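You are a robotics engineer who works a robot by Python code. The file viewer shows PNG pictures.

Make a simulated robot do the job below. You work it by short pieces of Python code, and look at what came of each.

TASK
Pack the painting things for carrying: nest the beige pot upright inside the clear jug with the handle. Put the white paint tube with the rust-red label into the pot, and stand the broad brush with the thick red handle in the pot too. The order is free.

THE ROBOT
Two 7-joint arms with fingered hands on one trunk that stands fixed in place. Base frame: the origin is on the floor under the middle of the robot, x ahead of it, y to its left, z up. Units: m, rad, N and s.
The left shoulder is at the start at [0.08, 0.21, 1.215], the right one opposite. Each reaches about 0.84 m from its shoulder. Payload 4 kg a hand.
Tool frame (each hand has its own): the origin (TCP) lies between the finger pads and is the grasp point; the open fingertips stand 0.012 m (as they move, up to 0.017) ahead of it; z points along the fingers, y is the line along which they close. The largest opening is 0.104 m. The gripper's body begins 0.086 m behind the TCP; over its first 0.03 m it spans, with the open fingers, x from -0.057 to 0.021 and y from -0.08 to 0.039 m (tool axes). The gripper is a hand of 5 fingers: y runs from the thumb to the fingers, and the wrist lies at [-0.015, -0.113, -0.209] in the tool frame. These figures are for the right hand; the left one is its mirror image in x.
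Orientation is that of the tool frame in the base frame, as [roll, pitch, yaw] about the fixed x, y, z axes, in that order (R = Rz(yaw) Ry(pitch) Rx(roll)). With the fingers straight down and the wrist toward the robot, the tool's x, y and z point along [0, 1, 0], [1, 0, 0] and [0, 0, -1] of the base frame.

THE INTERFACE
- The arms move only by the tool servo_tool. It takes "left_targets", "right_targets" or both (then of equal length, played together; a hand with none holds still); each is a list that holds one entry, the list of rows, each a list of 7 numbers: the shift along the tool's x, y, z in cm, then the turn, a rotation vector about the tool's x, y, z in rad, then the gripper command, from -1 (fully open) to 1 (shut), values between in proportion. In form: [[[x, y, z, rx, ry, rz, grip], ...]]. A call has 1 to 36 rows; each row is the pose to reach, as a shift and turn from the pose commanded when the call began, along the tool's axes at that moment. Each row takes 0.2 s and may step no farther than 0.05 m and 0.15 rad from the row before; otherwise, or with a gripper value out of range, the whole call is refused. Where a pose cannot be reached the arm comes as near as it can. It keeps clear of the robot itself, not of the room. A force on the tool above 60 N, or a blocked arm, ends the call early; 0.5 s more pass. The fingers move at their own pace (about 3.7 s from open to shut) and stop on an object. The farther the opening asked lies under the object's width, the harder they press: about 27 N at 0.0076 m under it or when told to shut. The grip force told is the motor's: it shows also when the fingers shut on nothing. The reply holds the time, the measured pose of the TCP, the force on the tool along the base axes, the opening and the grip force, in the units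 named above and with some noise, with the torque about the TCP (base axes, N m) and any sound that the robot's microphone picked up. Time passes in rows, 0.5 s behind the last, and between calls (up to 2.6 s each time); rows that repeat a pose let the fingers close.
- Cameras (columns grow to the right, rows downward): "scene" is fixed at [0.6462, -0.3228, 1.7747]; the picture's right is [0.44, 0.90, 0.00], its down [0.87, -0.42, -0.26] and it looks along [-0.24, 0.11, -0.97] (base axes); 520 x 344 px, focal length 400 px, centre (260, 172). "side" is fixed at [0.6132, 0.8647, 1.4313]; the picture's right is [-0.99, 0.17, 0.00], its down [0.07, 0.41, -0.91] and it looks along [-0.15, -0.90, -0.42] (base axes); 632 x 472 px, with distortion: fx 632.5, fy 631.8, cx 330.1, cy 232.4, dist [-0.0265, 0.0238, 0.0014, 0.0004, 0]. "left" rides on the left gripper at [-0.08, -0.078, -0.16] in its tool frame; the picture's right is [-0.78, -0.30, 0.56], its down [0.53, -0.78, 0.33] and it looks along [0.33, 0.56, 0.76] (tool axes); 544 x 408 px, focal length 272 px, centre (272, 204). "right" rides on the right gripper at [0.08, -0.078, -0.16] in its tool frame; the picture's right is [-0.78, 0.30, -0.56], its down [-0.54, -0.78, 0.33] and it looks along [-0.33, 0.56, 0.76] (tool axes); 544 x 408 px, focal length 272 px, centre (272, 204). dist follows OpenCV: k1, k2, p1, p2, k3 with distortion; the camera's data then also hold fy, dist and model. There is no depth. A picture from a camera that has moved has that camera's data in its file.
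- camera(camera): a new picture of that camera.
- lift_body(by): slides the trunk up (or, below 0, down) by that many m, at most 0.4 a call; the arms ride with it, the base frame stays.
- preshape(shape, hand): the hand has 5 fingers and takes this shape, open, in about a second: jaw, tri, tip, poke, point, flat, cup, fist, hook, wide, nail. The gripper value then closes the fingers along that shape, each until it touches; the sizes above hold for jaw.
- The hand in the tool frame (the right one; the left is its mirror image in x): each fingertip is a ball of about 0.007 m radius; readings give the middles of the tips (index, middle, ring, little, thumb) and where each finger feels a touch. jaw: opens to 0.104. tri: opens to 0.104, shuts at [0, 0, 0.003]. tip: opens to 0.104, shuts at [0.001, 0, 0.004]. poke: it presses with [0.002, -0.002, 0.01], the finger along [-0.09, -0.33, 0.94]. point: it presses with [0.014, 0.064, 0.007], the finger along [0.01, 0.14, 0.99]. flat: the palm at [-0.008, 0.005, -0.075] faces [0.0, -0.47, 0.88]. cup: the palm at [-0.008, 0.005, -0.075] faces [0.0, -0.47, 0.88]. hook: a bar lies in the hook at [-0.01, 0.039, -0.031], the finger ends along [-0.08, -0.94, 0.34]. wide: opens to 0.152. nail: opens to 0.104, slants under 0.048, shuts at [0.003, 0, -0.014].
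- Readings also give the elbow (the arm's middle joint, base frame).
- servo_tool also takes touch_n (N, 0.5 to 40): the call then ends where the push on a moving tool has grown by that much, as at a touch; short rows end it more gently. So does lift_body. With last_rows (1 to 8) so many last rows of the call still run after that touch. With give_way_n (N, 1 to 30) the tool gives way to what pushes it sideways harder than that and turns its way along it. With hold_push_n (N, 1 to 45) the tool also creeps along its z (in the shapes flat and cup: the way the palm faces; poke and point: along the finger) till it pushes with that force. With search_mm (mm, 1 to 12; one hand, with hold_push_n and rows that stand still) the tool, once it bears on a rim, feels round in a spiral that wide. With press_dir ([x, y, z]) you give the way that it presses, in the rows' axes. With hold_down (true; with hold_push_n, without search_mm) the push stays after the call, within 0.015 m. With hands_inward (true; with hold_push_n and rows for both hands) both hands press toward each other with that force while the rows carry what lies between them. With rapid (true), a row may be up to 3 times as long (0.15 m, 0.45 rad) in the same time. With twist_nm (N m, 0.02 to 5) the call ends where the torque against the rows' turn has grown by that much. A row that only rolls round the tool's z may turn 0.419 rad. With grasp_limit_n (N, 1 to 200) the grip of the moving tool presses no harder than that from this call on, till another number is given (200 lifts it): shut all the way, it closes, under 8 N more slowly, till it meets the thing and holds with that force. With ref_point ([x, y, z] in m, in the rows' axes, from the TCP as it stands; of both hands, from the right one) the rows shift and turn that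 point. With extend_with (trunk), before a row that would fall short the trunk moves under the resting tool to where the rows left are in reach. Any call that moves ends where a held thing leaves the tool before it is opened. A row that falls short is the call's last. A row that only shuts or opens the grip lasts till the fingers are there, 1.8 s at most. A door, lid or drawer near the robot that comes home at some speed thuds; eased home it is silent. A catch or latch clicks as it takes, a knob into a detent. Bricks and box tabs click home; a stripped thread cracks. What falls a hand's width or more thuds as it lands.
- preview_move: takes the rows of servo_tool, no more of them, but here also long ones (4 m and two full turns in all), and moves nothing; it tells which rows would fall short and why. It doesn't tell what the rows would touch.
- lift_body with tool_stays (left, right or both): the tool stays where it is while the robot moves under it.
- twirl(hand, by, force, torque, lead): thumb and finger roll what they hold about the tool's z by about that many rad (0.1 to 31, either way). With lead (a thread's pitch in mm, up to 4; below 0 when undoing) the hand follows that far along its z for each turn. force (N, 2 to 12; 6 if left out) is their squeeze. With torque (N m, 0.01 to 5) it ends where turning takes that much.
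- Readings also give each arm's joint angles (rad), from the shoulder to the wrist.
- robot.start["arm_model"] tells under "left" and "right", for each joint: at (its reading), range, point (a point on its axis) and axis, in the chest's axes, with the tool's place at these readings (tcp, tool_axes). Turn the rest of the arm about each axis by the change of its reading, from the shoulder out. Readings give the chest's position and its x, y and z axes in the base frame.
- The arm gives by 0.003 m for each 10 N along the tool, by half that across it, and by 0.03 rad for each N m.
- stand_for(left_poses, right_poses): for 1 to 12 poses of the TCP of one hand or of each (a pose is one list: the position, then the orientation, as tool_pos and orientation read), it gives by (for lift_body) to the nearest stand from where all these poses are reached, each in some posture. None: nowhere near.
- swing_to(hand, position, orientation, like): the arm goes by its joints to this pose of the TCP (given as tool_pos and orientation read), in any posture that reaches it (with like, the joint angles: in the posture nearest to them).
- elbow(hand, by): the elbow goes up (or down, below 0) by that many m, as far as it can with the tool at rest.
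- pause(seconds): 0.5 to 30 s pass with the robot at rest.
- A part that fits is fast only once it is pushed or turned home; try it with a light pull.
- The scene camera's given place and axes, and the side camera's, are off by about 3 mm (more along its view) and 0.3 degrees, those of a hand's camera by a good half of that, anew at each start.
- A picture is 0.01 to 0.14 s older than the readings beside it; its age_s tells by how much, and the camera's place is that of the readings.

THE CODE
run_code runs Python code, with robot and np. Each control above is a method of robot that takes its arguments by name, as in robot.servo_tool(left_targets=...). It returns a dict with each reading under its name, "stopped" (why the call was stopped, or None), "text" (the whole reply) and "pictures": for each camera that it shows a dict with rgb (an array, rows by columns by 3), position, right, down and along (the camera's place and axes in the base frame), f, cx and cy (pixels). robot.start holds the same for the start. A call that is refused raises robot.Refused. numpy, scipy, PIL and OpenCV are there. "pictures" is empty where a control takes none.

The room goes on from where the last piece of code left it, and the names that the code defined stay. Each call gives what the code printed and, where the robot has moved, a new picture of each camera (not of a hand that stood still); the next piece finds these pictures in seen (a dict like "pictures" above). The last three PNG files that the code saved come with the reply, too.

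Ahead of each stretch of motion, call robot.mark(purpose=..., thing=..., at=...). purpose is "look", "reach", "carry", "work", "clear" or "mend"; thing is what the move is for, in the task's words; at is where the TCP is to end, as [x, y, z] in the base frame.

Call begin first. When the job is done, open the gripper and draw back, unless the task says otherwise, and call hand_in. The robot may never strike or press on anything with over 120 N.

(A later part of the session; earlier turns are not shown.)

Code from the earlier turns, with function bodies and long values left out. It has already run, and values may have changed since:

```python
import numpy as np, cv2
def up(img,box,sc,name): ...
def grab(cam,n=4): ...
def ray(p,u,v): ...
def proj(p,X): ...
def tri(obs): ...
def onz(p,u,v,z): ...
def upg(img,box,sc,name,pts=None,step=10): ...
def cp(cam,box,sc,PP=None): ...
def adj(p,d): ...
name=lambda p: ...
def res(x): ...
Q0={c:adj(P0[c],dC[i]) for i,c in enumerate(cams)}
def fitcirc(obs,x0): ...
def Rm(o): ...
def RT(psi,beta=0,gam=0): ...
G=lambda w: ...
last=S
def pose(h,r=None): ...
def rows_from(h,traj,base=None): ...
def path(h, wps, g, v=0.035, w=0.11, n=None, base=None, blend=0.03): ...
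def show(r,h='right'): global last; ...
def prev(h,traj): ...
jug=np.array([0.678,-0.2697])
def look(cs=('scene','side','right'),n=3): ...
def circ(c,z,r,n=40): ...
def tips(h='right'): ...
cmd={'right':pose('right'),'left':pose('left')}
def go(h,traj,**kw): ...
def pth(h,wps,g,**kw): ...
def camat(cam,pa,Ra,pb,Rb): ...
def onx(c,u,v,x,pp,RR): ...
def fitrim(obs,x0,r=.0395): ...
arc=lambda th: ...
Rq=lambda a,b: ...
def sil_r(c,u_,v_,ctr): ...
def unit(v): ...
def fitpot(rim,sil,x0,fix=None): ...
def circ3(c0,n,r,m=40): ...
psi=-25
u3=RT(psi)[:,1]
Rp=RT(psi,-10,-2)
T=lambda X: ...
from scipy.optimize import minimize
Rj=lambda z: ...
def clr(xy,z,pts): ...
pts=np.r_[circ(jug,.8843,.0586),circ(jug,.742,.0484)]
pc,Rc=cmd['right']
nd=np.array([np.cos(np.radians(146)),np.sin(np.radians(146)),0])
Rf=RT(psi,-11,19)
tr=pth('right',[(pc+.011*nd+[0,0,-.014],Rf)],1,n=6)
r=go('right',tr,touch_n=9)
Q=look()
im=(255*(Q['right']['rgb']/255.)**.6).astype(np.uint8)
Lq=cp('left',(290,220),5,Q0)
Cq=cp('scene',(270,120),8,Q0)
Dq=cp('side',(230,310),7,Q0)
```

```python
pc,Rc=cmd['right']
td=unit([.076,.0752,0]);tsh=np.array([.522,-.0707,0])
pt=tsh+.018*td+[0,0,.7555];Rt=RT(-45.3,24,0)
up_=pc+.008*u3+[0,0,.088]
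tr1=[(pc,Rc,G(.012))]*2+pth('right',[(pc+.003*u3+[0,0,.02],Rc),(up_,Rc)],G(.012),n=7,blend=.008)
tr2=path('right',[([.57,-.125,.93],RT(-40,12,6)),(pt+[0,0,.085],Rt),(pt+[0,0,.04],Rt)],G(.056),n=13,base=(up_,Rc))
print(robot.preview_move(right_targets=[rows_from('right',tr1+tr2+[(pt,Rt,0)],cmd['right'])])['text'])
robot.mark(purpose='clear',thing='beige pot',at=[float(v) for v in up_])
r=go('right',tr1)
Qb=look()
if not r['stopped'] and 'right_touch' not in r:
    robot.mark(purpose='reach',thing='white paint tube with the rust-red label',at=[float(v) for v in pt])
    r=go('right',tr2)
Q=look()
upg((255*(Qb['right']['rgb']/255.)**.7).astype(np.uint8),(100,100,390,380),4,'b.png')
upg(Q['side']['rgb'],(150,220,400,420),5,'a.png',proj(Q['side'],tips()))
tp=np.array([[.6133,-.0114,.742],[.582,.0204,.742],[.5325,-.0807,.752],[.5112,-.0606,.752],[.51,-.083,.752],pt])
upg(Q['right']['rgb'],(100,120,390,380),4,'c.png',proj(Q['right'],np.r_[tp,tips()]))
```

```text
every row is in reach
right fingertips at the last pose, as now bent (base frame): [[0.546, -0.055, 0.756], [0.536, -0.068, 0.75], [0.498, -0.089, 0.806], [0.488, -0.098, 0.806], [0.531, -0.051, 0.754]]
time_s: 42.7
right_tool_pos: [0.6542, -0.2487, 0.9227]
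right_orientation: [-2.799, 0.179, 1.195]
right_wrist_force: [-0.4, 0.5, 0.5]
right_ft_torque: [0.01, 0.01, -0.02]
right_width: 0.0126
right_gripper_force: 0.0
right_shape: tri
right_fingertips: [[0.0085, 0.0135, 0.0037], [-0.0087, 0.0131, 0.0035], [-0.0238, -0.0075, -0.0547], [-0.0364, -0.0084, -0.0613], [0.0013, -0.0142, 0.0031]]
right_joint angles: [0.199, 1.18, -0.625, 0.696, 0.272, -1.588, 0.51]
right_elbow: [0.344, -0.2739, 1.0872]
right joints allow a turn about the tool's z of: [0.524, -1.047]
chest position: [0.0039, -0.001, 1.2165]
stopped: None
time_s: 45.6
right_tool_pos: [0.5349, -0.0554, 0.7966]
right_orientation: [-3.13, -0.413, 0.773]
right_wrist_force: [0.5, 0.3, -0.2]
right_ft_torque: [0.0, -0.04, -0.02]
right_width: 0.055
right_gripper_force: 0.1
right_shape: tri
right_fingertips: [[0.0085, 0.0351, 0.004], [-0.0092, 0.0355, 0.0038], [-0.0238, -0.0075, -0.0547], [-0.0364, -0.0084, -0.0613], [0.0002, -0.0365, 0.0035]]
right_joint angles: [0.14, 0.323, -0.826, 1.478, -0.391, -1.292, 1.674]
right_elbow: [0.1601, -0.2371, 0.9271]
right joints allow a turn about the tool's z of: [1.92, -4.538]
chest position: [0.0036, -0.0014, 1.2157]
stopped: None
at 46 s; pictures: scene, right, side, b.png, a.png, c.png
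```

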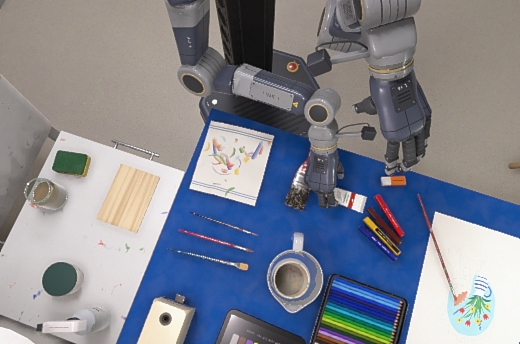

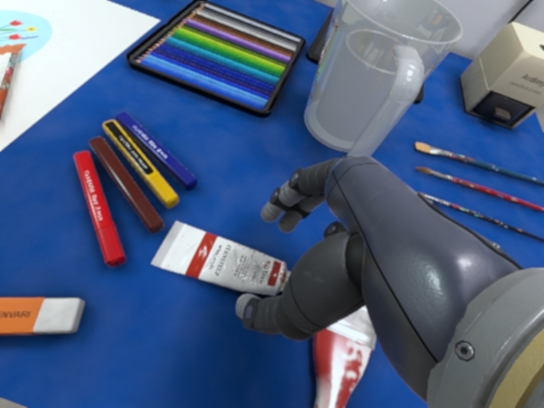

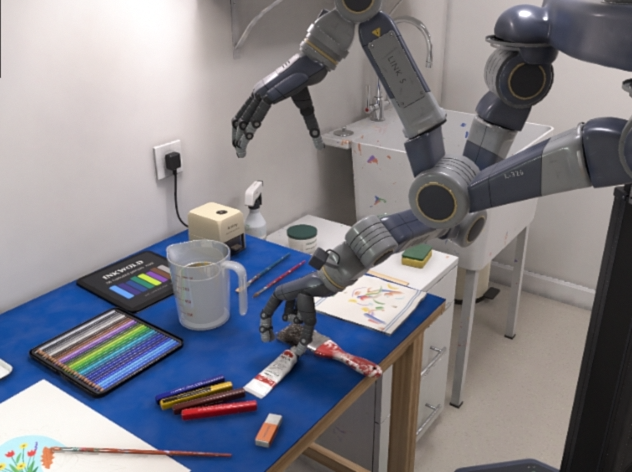

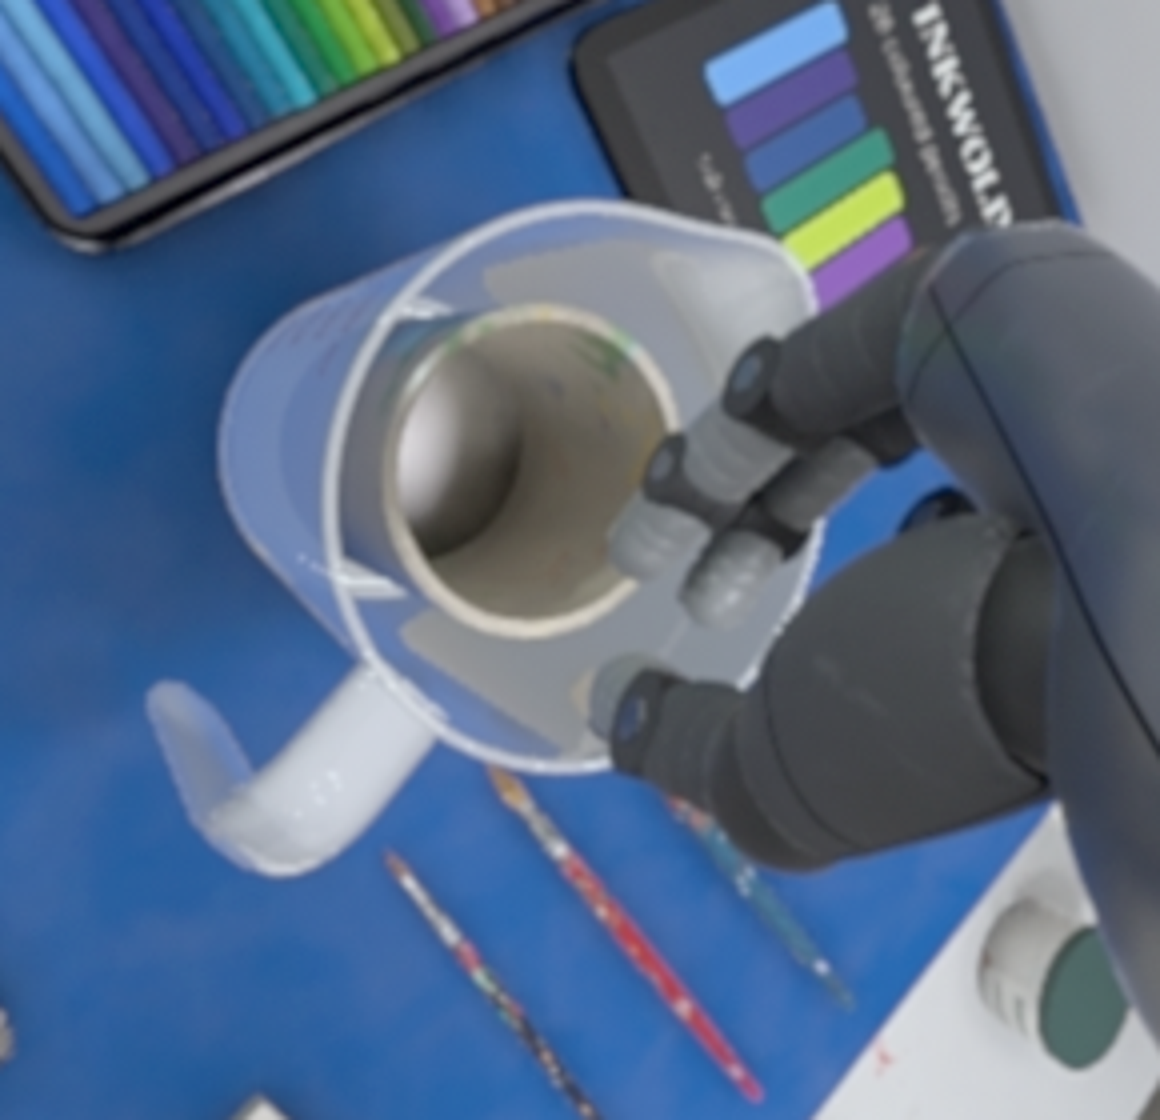

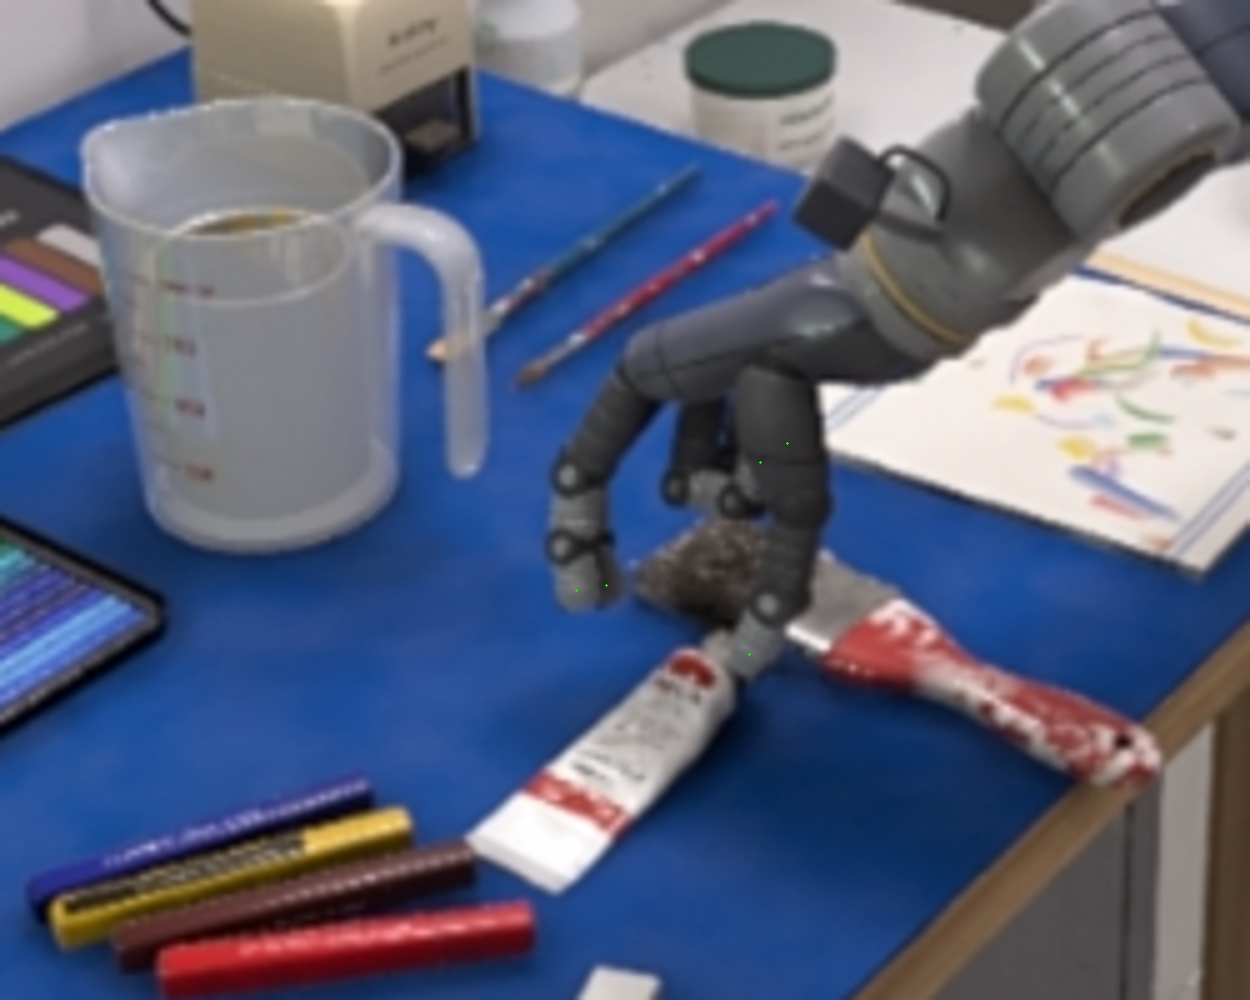

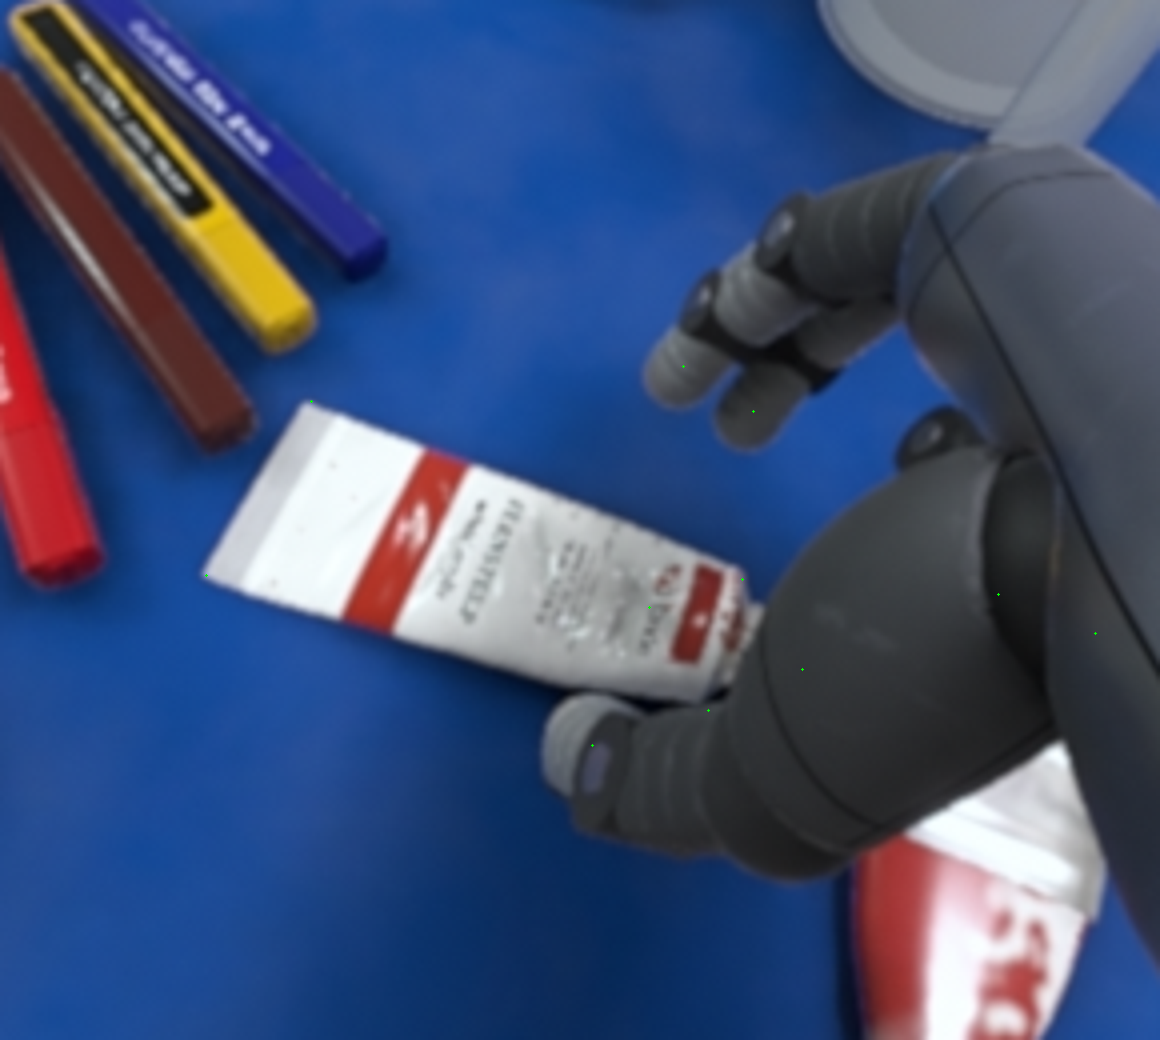

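```python
Qt=Q
rb=cp('right',(100,100),4,Qb);d5=cp('side',(150,220),5,Q);r4=cp('right',(100,120),4,Q)
print(tri([Lq(567,378),Cq(472,570),Dq(408,310),r4(700,618)]))
print(tri([Lq(332,238),Dq(92,545),r4(305,402)]),tri([Lq(299,344),Dq(222,618),r4(203,576)]))
print(tri([d5(677,488),r4(928,436)]))
upg(Q['scene']['rgb'],(250,225,345,320),10,'c.png')
upg(Q['right']['rgb'],(290,0,480,170),5,'b.png')
```

```text
(array([ 0.5269, -0.0666,  0.7611]), [array([-0.3,  0.3]), array([0.3, 0.2]), array([0.1, 0.3]), array([ 1.8, -0.4])])
(array([ 0.6122, -0.0107,  0.7429]), [array([-0.2,  0.5]), array([-0.8, -0.2]), array([0.9, 0.5])]) (array([0.5818, 0.0209, 0.7418]), [array([-0.1, -0. ]), array([-0.1, -0.1]), array([0.2, 0.3])])
(array([ 0.5275, -0.0962,  0.8206]), [array([-0.2, -0.2]), array([-0. ,  0.6])])
at 46 s; pictures: c.png, b.png
```

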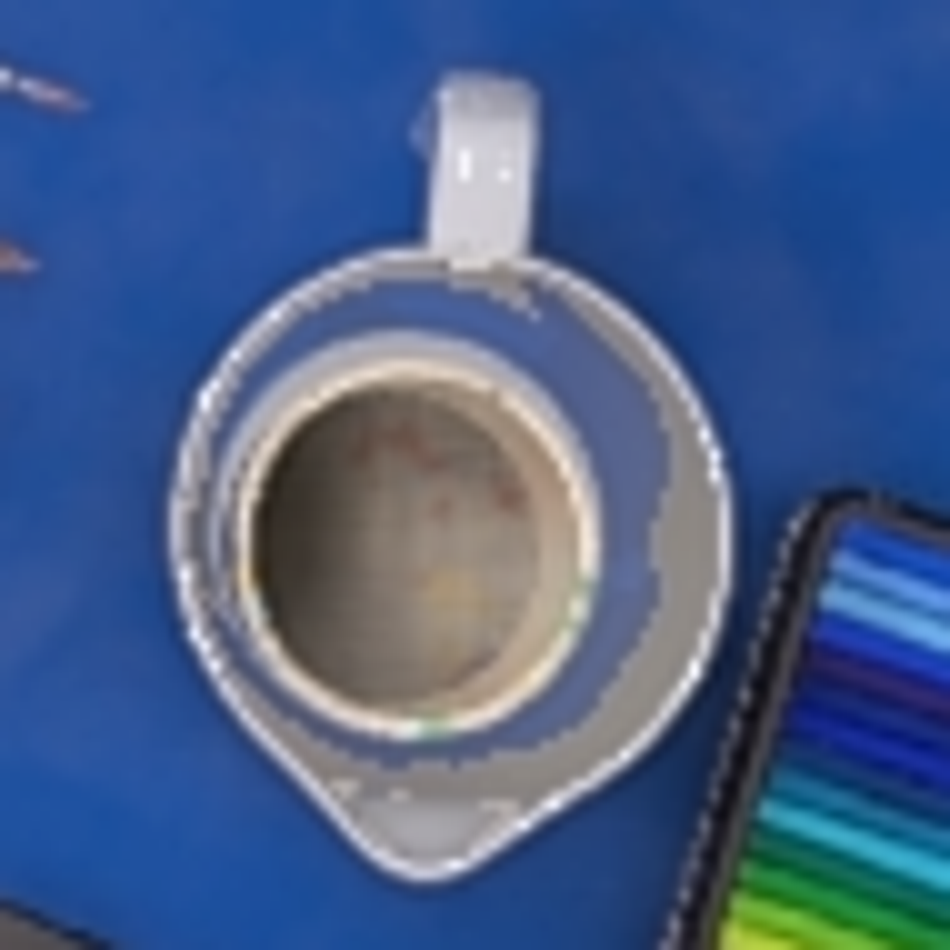

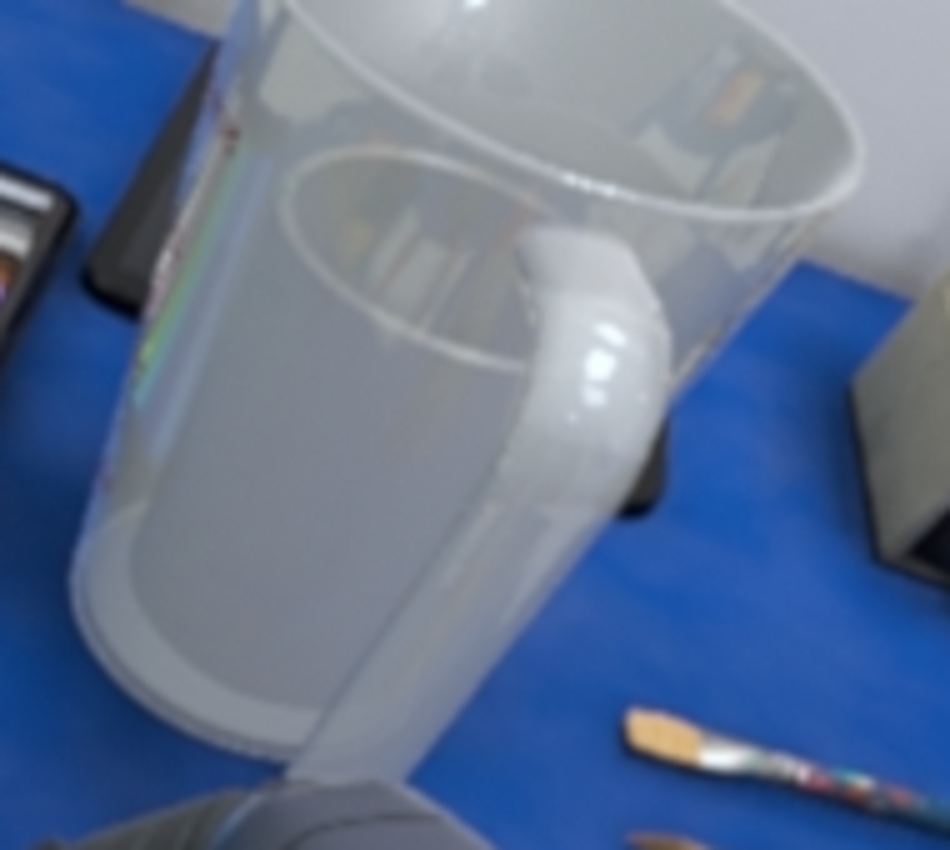

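```python
c10=cp('scene',(250,225),10,Q);r5=cp('right',(290,0),5,Q)
xp,e_=fitcirc([c10(247,548),c10(590,550),c10(415,371),c10(420,728),c10(295,425),c10(540,675),r5(287,205),r5(380,150),r5(480,180),r5(380,320),r5(500,365),rb(392,480),rb(540,312),rb(660,400),rb(530,628),rb(440,585),rb(620,592),rb(440,355)],[.68,-.26,.84,.04]);print(xp,e_)
xj,e_=fitcirc([c10(176,525),c10(727,530),c10(270,315),c10(640,325),c10(670,705),c10(215,665),r5(857,160),r5(740,216),r5(590,182),r5(400,90),rb(330,500),rb(400,305),rb(570,205),rb(560,766),rb(400,695),rb(815,550)],[.68,-.26,.884,.058]);print(xj,e_)
potc=xp[:2];jugc=xj[:2]
pt=tsh+.019*td+[0,0,.7555]
tr=pth('right',[(pt+[0,0,.012],Rt),(pt-[0,0,.001],Rt)],G(.048),n=7,blend=.005)
r=go('right',tr,touch_n=3,grasp_limit_n=14)
print(tips())
```

```text
[ 0.6778 -0.26    0.8395  0.0389] [-0.3 -0.2  0.  -0.1 -0.4 -0.6  1.   2.1 -1.1  1.2 -0.3 -0.8 -0.3 -0.9
  0.9 -1.3  1.3 -0.5]
[ 0.6764 -0.2544  0.8833  0.0588] [ 0.9 -0.   0.9  1.1 -1.  -0.2 -2.7  0.1 -0.2 -0.  -0.2 -0.3  0.6 -0.
  0.   1. ]
time_s: 48.5
right_tool_pos: [0.5378, -0.0561, 0.7558]
right_orientation: [-3.132, -0.411, 0.774]
right_wrist_force: [-1.1, -0.5, 1.9]
right_ft_torque: [-0.08, 0.0, -0.03]
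right_width: 0.0477
right_gripper_force: 0.1
right_shape: tri
right_fingertips: [[0.0087, 0.0312, 0.0042], [-0.0085, 0.0298, 0.0037], [-0.0238, -0.0075, -0.0547], [-0.0373, -0.0078, -0.0608], [0.0007, -0.0317, 0.0028]]
right_touch: [-, [-0.0125, 0.0287, 0.0112], -, -, -]
right_joint angles: [0.129, 0.304, -0.822, 1.356, -0.429, -1.173, 1.74]
right_elbow: [0.1519, -0.2359, 0.9258]
right joints allow a turn about the tool's z of: [1.92, -0.698]
chest position: [0.0032, -0.0014, 1.2157]
stopped: None
[[ 0.5666 -0.0716  0.7552]
 [ 0.5542 -0.0817  0.7488]
 [ 0.5017 -0.0817  0.7965]
 [ 0.4909 -0.0918  0.7967]
 [ 0.5168 -0.0323  0.7538]]
at 48 s; pictures: scene, right, side
```

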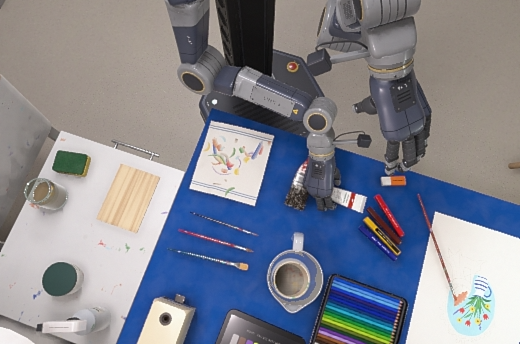

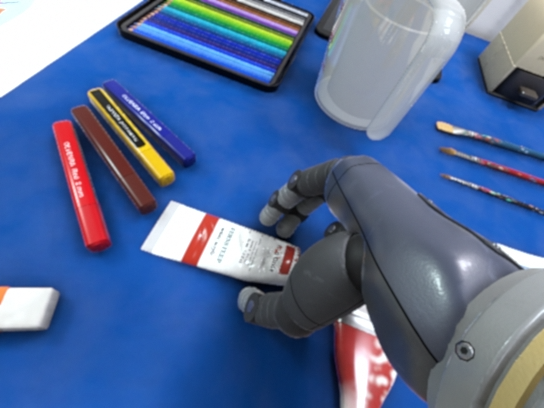

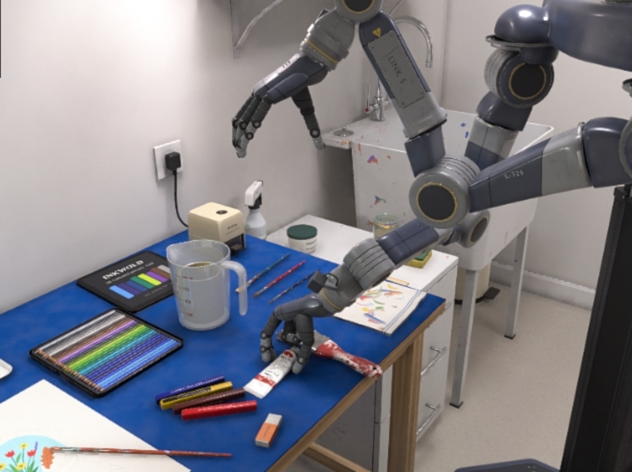

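```python
pc,Rc=cmd['right']
r=go('right',[(pc+[0,0,.0003],Rc,1)]*6,grasp_limit_n=14)
pg0,Rg0=pose('right')
if r['right_gripper_force']>6 and r['right_width']>.02:
    robot.mark(purpose='carry',thing='white paint tube with the rust-red label',at=[0.69,-0.275,0.86])
    r=go('right',pth('right',[(pc+[0,0,.035],Rc)],1,n=5))
Q=look()
p,R=pose('right')
T=lambda X:(X-pg0)@Rg0@R.T+p
upg(Q['side']['rgb'],(220,270,380,420),7,'a.png',proj(Q['side'],np.r_[T(tp),tips()]))
upg(Q['right']['rgb'],(100,120,390,380),4,'c.png',proj(Q['right'],np.r_[T(tp),tips()]))
```

```text
time_s: 50.8
right_tool_pos: [0.5359, -0.0564, 0.7562]
right_orientation: [-3.13, -0.414, 0.775]
right_wrist_force: [-0.4, -0.2, 3.1]
right_mean force: [-0.43, 0.0, 2.72]
right_ft_torque: [0.01, -0.07, -0.04]
right_width: 0.0263
right_gripper_force: 14.1
right_shape: tri
right_fingertips: [[0.0091, 0.0181, 0.0035], [-0.0082, 0.0194, 0.0044], [-0.0253, -0.0061, -0.0643], [-0.0369, -0.0075, -0.0686], [0.0012, -0.0223, 0.0026]]
right_touch: [[0.008, 0.0169, 0.0084], [-0.0079, 0.0159, 0.0042], -, -, [-0.0004, -0.0176, 0.004]]
right_joint angles: [0.131, 0.3, -0.822, 1.36, -0.429, -1.171, 1.74]
right_elbow: [0.1521, -0.2357, 0.9245]
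right joints allow a turn about the tool's z of: [1.92, -0.698]
chest position: [0.0031, -0.0013, 1.2157]
stopped: None
time_s: 52.1
right_tool_pos: [0.5383, -0.0566, 0.7905]
right_orientation: [-3.131, -0.414, 0.775]
right_wrist_force: [-0.1, 0.5, -1.3]
right_ft_torque: [0.01, -0.01, 0.04]
right_width: 0.0258
right_gripper_force: 9.4
right_shape: tri
right_fingertips: [[0.0091, 0.0181, 0.0035], [-0.008, 0.0208, 0.0052], [-0.0254, -0.0038, -0.066], [-0.0374, -0.0054, -0.0705], [0.0012, -0.0223, 0.0026]]
right_touch: [[0.0059, 0.0155, 0.0087], [-0.0069, 0.0168, 0.0038], -, -, [-0.0004, -0.0168, 0.0041]]
right_joint angles: [0.129, 0.321, -0.805, 1.454, -0.396, -1.265, 1.674]
right_elbow: [0.1583, -0.2363, 0.9286]
right joints allow a turn about the tool's z of: [1.92, -4.363]
chest position: [0.0036, -0.0014, 1.2157]
stopped: None
at 52 s; pictures: scene, right, side, a.png, c.png
```

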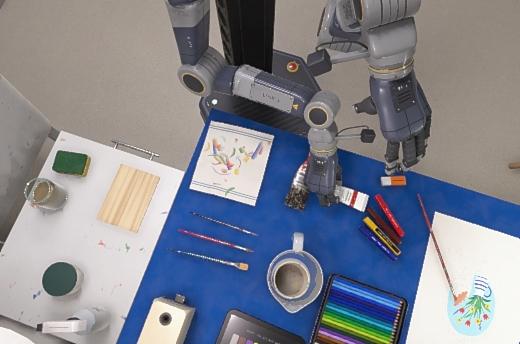

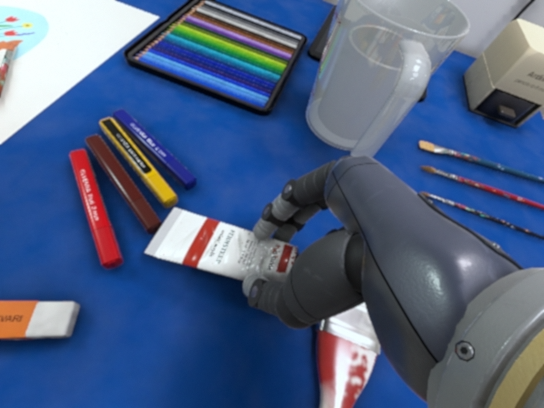

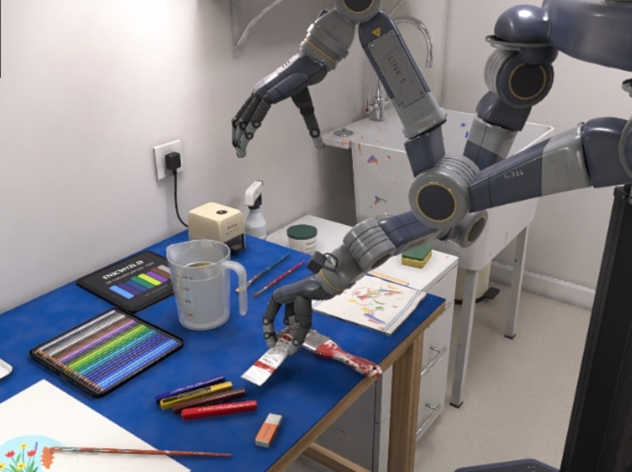

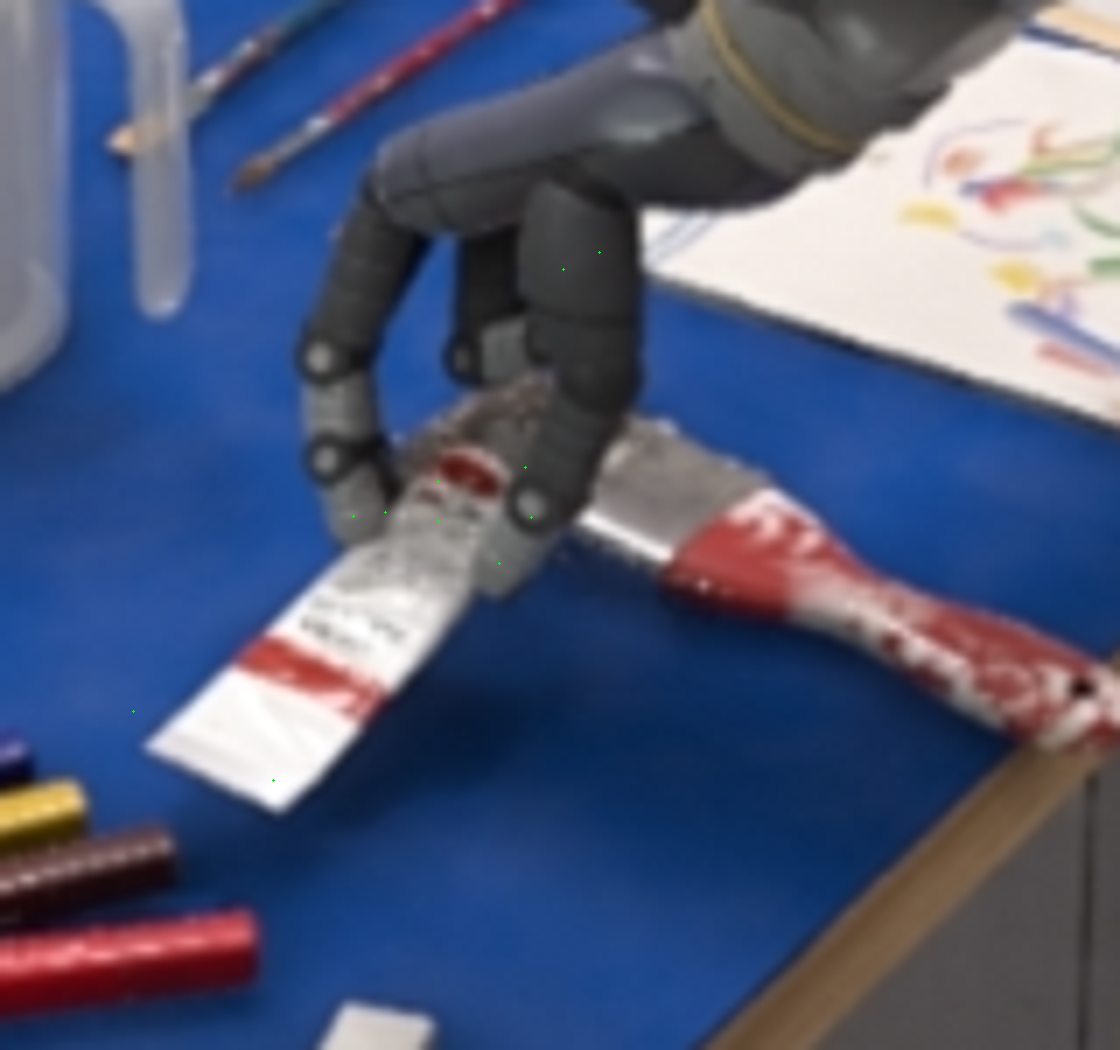

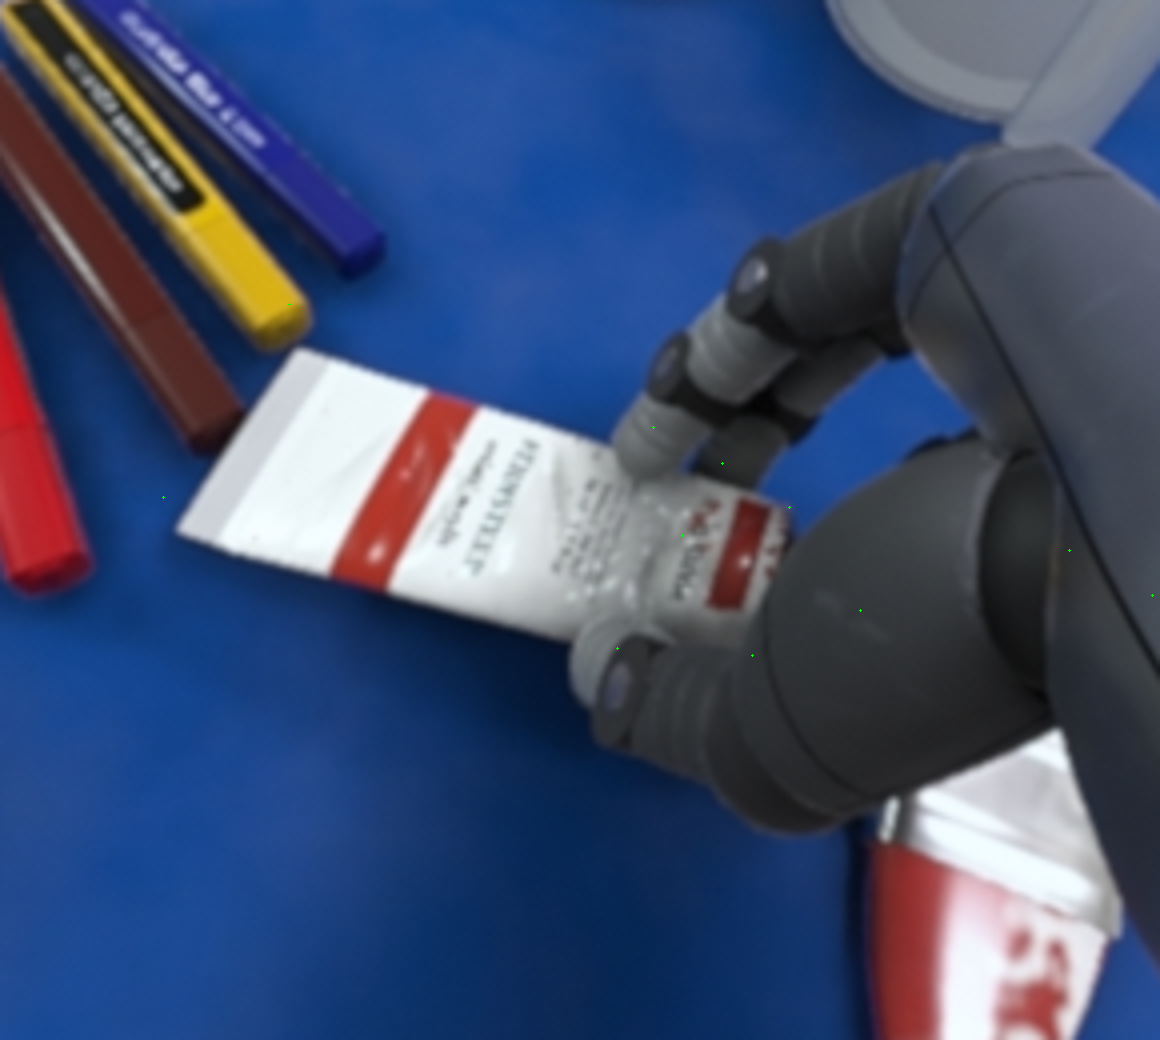

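```python
d7=cp('side',(220,270),7,Q);r4=cp('right',(100,120),4,Q)
A,e1=tri([d7(145,745),r4(297,346)]);B,e2=tri([d7(280,813),r4(176,531)]);Cc,e3=tri([d7(470,473),r4(738,555)])
A,B,Cc=[(X-p)@R for X in(A,B,Cc)];print(A,B,Cc,e1,e2,e3)
cr=(A+B)/2;wy=unit(A-B)
nz=unit(np.cross(cr-Cc,wy));shc=Cc+.0105*nz
ax=unit(cr-shc);print('crimp',cr,'axis',ax,'alpha',np.degrees(np.arccos(ax[2])),'shc',shc)
def tube_model(cr,ax,wy):
    nz=np.cross(ax,wy);o=[]
    for s in np.linspace(0,.124,25):
        a_=np.interp(s,[0,.04,.075,.107,.124],[.0225,.0215,.0195,.0145,.012]);b_=np.interp(s,[0,.04,.075,.107,.124],[.001,.006,.010,.0125,.012])
        for t in np.linspace(0,2*np.pi,12,endpoint=False):o.append(cr-s*ax+a_*np.cos(t)*wy+b_*np.sin(t)*nz)
    return np.array(o)
def hand_model(w):
    d=(w-.028)/2
    ch=[([(0,-.022-d,.0035),(0,-.0314-.68*d,-.0147),(0,-.038-.3*d,-.046),(0,-.027,-.093)],[.008,.0085,.0115,.016]),
        ([(.0087,.021+d,.004),(.010,.030+.85*d,-.0074),(.012,.0364+.55*d,-.032),(.013,.026,-.075),(.008,-.04,-.11)],[.008,.008,.009,.012,.014]),
        ([(-.0085,.021+d,.004),(-.009,.031+.85*d,-.007),(-.011,.046+.55*d,-.030),(-.011,.031,-.077)],[.008,.008,.009,.012]),
        ([(-.025,-.007,-.055),(-.028,.018,-.035),(-.033,.026,-.073)],[.008,.009,.012]),
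        ([(-.037,-.008,-.062),(-.043,.008,-.042),(-.049,.013,-.07),(-.04,-.04,-.11)],[.008,.009,.011,.014])]
    o=[]
    for P_,r_ in ch:
        for i in range(len(P_)-1):
            for t in np.linspace(0,1,6):o.append(np.r_[np.array(P_[i])*(1-t)+np.array(P_[i+1])*t,r_[i]*(1-t)+r_[i+1]*t])
    return np.array(o)
def d_wall(W,c,r0,r1,z0,z1):
    rr=np.linalg.norm(W[:,:2]-c,axis=1);q=np.c_[rr-r0,W[:,2]-z0];s=np.array([r1-r0,z1-z0])
    t=np.clip(q@s/(s@s),0,1);d=np.linalg.norm(q-np.outer(t,s),axis=1)
    return np.where((t<1)&(rr>r0+t*(r1-r0)),-d,d)
def clear(pp,RR,HM,OM):
    W=pp+HM[:,:3]@RR.T;O=pp+OM@RR.T
    return (np.min(d_wall(W,jugc,.0492,.0586,.742,.884)-.0012-HM[:,3]),np.min(d_wall(W,potc,.039,.039,.742,.838)-.002-HM[:,3]),
            np.min(d_wall(O,potc,.039,.039,.742,.838))-.002,np.min(d_wall(O,jugc,.0492,.0586,.742,.884))-.0012,O[:,2].min()-.749)
TM=tube_model(cr,ax,wy);HM=hand_model(.036)
for ps in(-20,0,25,45):
  for z in(.875,.865,.858):
    f=lambda x:-min(clear(np.r_[x[:2]/1000+potc,z],RT(ps,x[2],x[3]),HM,TM)[:4])
    s=minimize(f,[0,-15,-45,0],method='Nelder-Mead',options=dict(initial_simplex=np.array([0,-15,-45,0])+np.r_[np.zeros((1,4)),np.eye(4)*5]))
    RR=RT(ps,*s.x[2:]);print(ps,z,s.x.round(1),np.array(clear(np.r_[s.x[:2]/1000+potc,z],RR,HM,TM)),'lean',np.degrees(np.arccos(-(RR@ax)[2])).round(1))
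```

```text
[0.0679 0.0205 0.0567] [ 0.0684 -0.0233  0.0569] [-0.0061 -0.0036 -0.0136] [array([0.3, 0.2]), array([ 0. , -0.8])] [array([0.4, 0.1]), array([-0. , -1.1])] [array([0.3, 0. ]), array([-0.1, -0.7])]
crimp [ 0.0682 -0.0014  0.0568] axis [0.792  0.0222 0.6101] alpha 52.40361080743552 shc [-0.0133 -0.0037 -0.006 ]
-20 0.875 [ -6.9  -8.7 -38.3  -4.1] [0.012  0.0232 0.012  0.0221 0.0374] lean 15.1
-20 0.865 [ -6.2  -6.  -33.4  -3.6] [0.0083 0.0138 0.0083 0.0202 0.0294] lean 19.6
-20 0.858 [ -7.3  -7.7 -29.4  -4.2] [0.0055 0.0066 0.0055 0.0143 0.0243] lean 23.6
0 0.875 [ -2.5  -9.2 -37.2  -2.6] [0.0121 0.0236 0.0121 0.0221 0.0383] lean 15.7
0 0.865 [ -2.7  -8.4 -33.1  -3. ] [0.0083 0.0143 0.0083 0.0186 0.0298] lean 19.7
0 0.858 [ -2.3  -9.8 -31.   -4.3] [0.0054 0.0074 0.0054 0.0142 0.0234] lean 22.1
25 0.875 [  3.9  -9.3 -38.3  -2. ] [0.0119 0.0223 0.012  0.0216 0.0381] lean 14.5
25 0.865 [  2.4  -8.1 -32.9  -1.9] [0.0081 0.0147 0.0081 0.0183 0.0302] lean 19.8
25 0.858 [  2.9  -9.1 -30.1  -2.8] [0.0053 0.0084 0.0053 0.0139 0.0243] lean 22.7
45 0.875 [  7.4  -6.4 -36.6  -0.5] [0.012  0.0215 0.012  0.0219 0.0392] lean 15.8
45 0.865 [  6.2  -6.3 -32.5  -1.1] [0.0081 0.0137 0.0081 0.0182 0.0307] lean 20.1
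45 0.858 [  6.3  -7.3 -29.1  -1.6] [0.0053 0.0091 0.0053 0.0138 0.0253] lean 23.5
at 52 s; pictures: none, as the robot has not moved
```

```python
ps=25;Hh=RT(ps)
for cx_ in(0,.004,.008):
 for z in(.868,.862,.857):
    def mk(x):
        RR=RT(ps,x[1],x[2]);pp=np.r_[potc,0]+cx_*Hh[:,0]+x[0]/1000*Hh[:,1]-RR@cr;pp[2]=z;return pp,RR
    s=minimize(lambda x:-min(clear(*mk(x),HM,TM)[:4]),[0,-40,0],method='Nelder-Mead',options=dict(initial_simplex=np.array([0,-40,0])+np.r_[np.zeros((1,3)),np.eye(3)*4]))
    pp,RR=mk(s.x);print(cx_,z,s.x.round(1),pp,np.array(clear(pp,RR,HM,TM)),'lean',np.degrees(np.arccos(-(RR@ax)[2])).round(1))
```

```text
0 0.868 [  0.7 -42.4  -1.8] [ 0.6823 -0.2711  0.868 ] [0.0086 0.0155 0.012  0.0199 0.0301] lean 10.4
0 0.862 [  2.  -40.4  -2.7] [ 0.6834 -0.2739  0.862 ] [0.0059 0.0104 0.01   0.0152 0.0242] lean 12.6
0 0.857 [  2.4 -39.   -3.2] [ 0.6841 -0.276   0.857 ] [0.0036 0.006  0.0077 0.0112 0.0195] lean 14.1
0.004 0.868 [  4.6 -39.7  -3.7] [ 0.6833 -0.2708  0.868 ] [0.0089 0.0159 0.0097 0.0188 0.0301] lean 13.6
0.004 0.862 [  4.4 -38.5  -3.8] [ 0.6837 -0.2726  0.862 ] [0.0062 0.0107 0.0099 0.0153 0.0244] lean 14.7
0.004 0.857 [  0.4 -37.1  -2.4] [ 0.6829 -0.2753  0.857 ] [0.0039 0.0062 0.0082 0.0111 0.0203] lean 15.7
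0.008 0.868 [ -0.7 -38.6  -1.2] [ 0.6809 -0.2694  0.868 ] [0.0091 0.0162 0.0125 0.0203 0.0313] lean 14.1
0.008 0.862 [  0.3 -37.3  -1.9] [ 0.6816 -0.2711  0.862 ] [0.0064 0.0115 0.012  0.0167 0.0254] lean 15.4
0.008 0.857 [ -1.5 -35.7  -1.6] [ 0.6815 -0.2739  0.857 ] [0.0042 0.0067 0.009  0.0121 0.0211] lean 16.9
at 52 s; pictures: none, as the robot has not moved
```

```python
pl,Rl=pose('left')
def seg(a,b,r0,r1,n=8):return [np.r_[np.array(a)*(1-t)+np.array(b)*t,r0*(1-t)+r1*t] for t in np.linspace(0,1,n)]
ARM=np.array(seg((-.015,-.05,-.125),(-.015,-.113,-.209),.04,.055)+seg((.02,-.08,-.16),(.085,-.085,-.168),.012,.027))
LM=np.r_[hand_model(.104),ARM,seg((-.043,.057,-.019),(-.05,.02,-.07),.01,.012)]*[-1,1,1,1]
LW=np.c_[pl+LM[:,:3]@Rl.T,LM[:,3]]
LW=np.r_[LW,seg(last['left_elbow'],pl+Rl@[.015,-.113,-.209],.065,.05)]
hd=np.array([np.cos(np.radians(145)),np.sin(np.radians(145))])
JW=np.r_[np.c_[circ(jugc,.884,.059),np.full(40,.002)],seg(np.r_[jugc+.06*hd,.872],np.r_[jugc+.095*hd,.868],.013,.013),seg(np.r_[jugc+.1*hd,.86],np.r_[jugc+.1*hd,.77],.012,.012)]
def chk(tr,HM,OM):
    M=np.r_[HM,ARM,np.c_[OM,np.zeros(len(OM))]];o=[]
    for pp,RR,_ in tr:
        W=pp+M[:,:3]@RR.T
        o.append([np.min(np.linalg.norm(W[:,None]-K[None,:,:3],axis=2)-M[:,3:4]-K[None,:,3]) for K in(LW,JW)]+[np.min(W[:,2]-M[:,3])-.7405])
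    print(np.array(o).T.round(3))
prel=np.array([.684,-.276,.857]);Rr_=RT(25,-39,-3)
tr=pth('right',[([.53,-.11,.85],RT(-30,16)),([.535,-.21,.93],RT(0,-2)),([.60,-.265,.995],RT(20,-26,-2)),(np.r_[prel[:2],1.0],Rr_),(np.r_[prel[:2],.95],Rr_)],1,w=.125,blend=.025)
print(len(tr));chk(tr,HM,TM)
print(robot.preview_move(right_targets=[rows_from('right',tr+[(prel,Rr_,1)],cmd['right'])])['text'])
```

```text
18
[[0.052 0.052 0.06  0.072 0.06  0.051 0.046 0.048 0.051 0.054 0.058 0.065
  0.073 0.082 0.098 0.105 0.108 0.11 ]
 [0.072 0.06  0.043 0.034 0.03  0.029 0.033 0.042 0.04  0.03  0.02  0.023
  0.029 0.026 0.032 0.035 0.033 0.032]
 [0.03  0.043 0.063 0.078 0.089 0.1   0.112 0.123 0.133 0.142 0.151 0.161
  0.17  0.171 0.17  0.154 0.132 0.121]]
every row is in reach
right fingertips at the last pose, as now bent (base frame): [[0.699, -0.265, 0.848], [0.708, -0.275, 0.859], [0.67, -0.259, 0.923], [0.671, -0.265, 0.934], [0.666, -0.286, 0.852]]
at 52 s; pictures: scene, side
```

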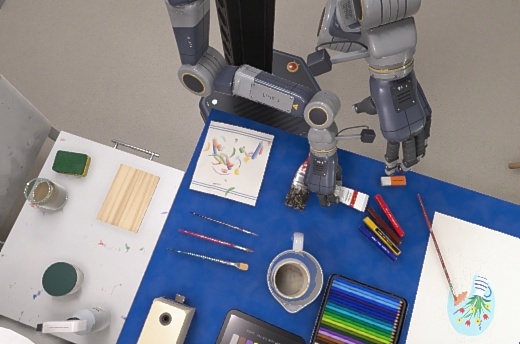

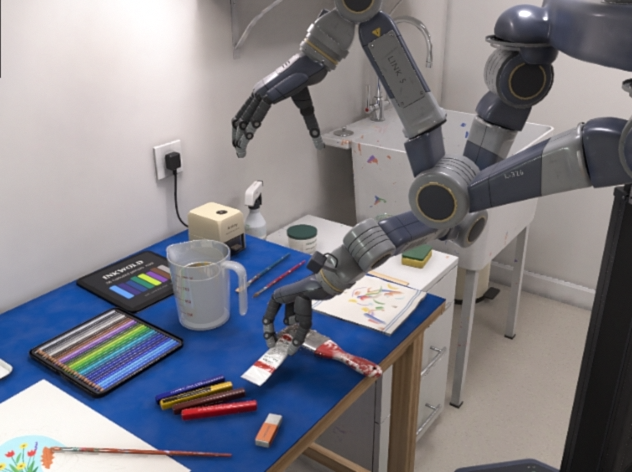

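```python
robot.mark(purpose='carry',thing='white paint tube with the rust-red label',at=[float(v) for v in prel])
tr=pth('right',[([.53,-.11,.855],RT(-30,16)),([.535,-.21,.94],RT(0,-2)),([.60,-.265,1.005],RT(20,-26,-2)),(np.r_[prel[:2],1.005],Rr_),(np.r_[prel[:2],.95],Rr_)],1,w=.125,blend=.025,n=19)
r=go('right',tr)
Q=look()
p,R=pose('right')
pts=np.r_[p+np.array([A,B,Cc])@R.T,tips(),circ(potc,.839,.039)]
upg(Q['side']['rgb'],(140,170,280,330),6,'a.png',proj(Q['side'],pts))
upg(Q['right']['rgb'],(60,100,350,360),4,'c.png',proj(Q['right'],pts))
upg(Q['scene']['rgb'],(245,225,340,320),10,'b.png',proj(Q['scene'],pts))
```

```text
time_s: 56.9
right_tool_pos: [0.6884, -0.274, 0.9491]
right_orientation: [3.08, 0.674, 1.963]
right_wrist_force: [0.1, 0.2, -0.8]
right_ft_torque: [-0.01, 0.01, 0.0]
right_width: 0.0241
right_gripper_force: 10.4
right_shape: tri
right_fingertips: [[0.0078, 0.0172, 0.0038], [-0.008, 0.0208, 0.0052], [-0.0254, -0.0038, -0.066], [-0.0374, -0.0054, -0.0705], [0.0012, -0.0223, 0.0026]]
right_touch: [[0.0052, 0.0162, 0.0092], [-0.0081, 0.0163, 0.0037], -, -, [0.0002, -0.0164, 0.0039]]
right_joint angles: [0.532, 0.901, -0.934, 1.297, 0.143, -1.101, -0.185]
right_elbow: [0.268, -0.3399, 1.0201]
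right joints allow a turn about the tool's z of: [2.094, -1.571]
chest position: [0.0037, -0.0011, 1.2151]
stopped: None
at 57 s; pictures: scene, right, side, a.png, c.png, b.png
```

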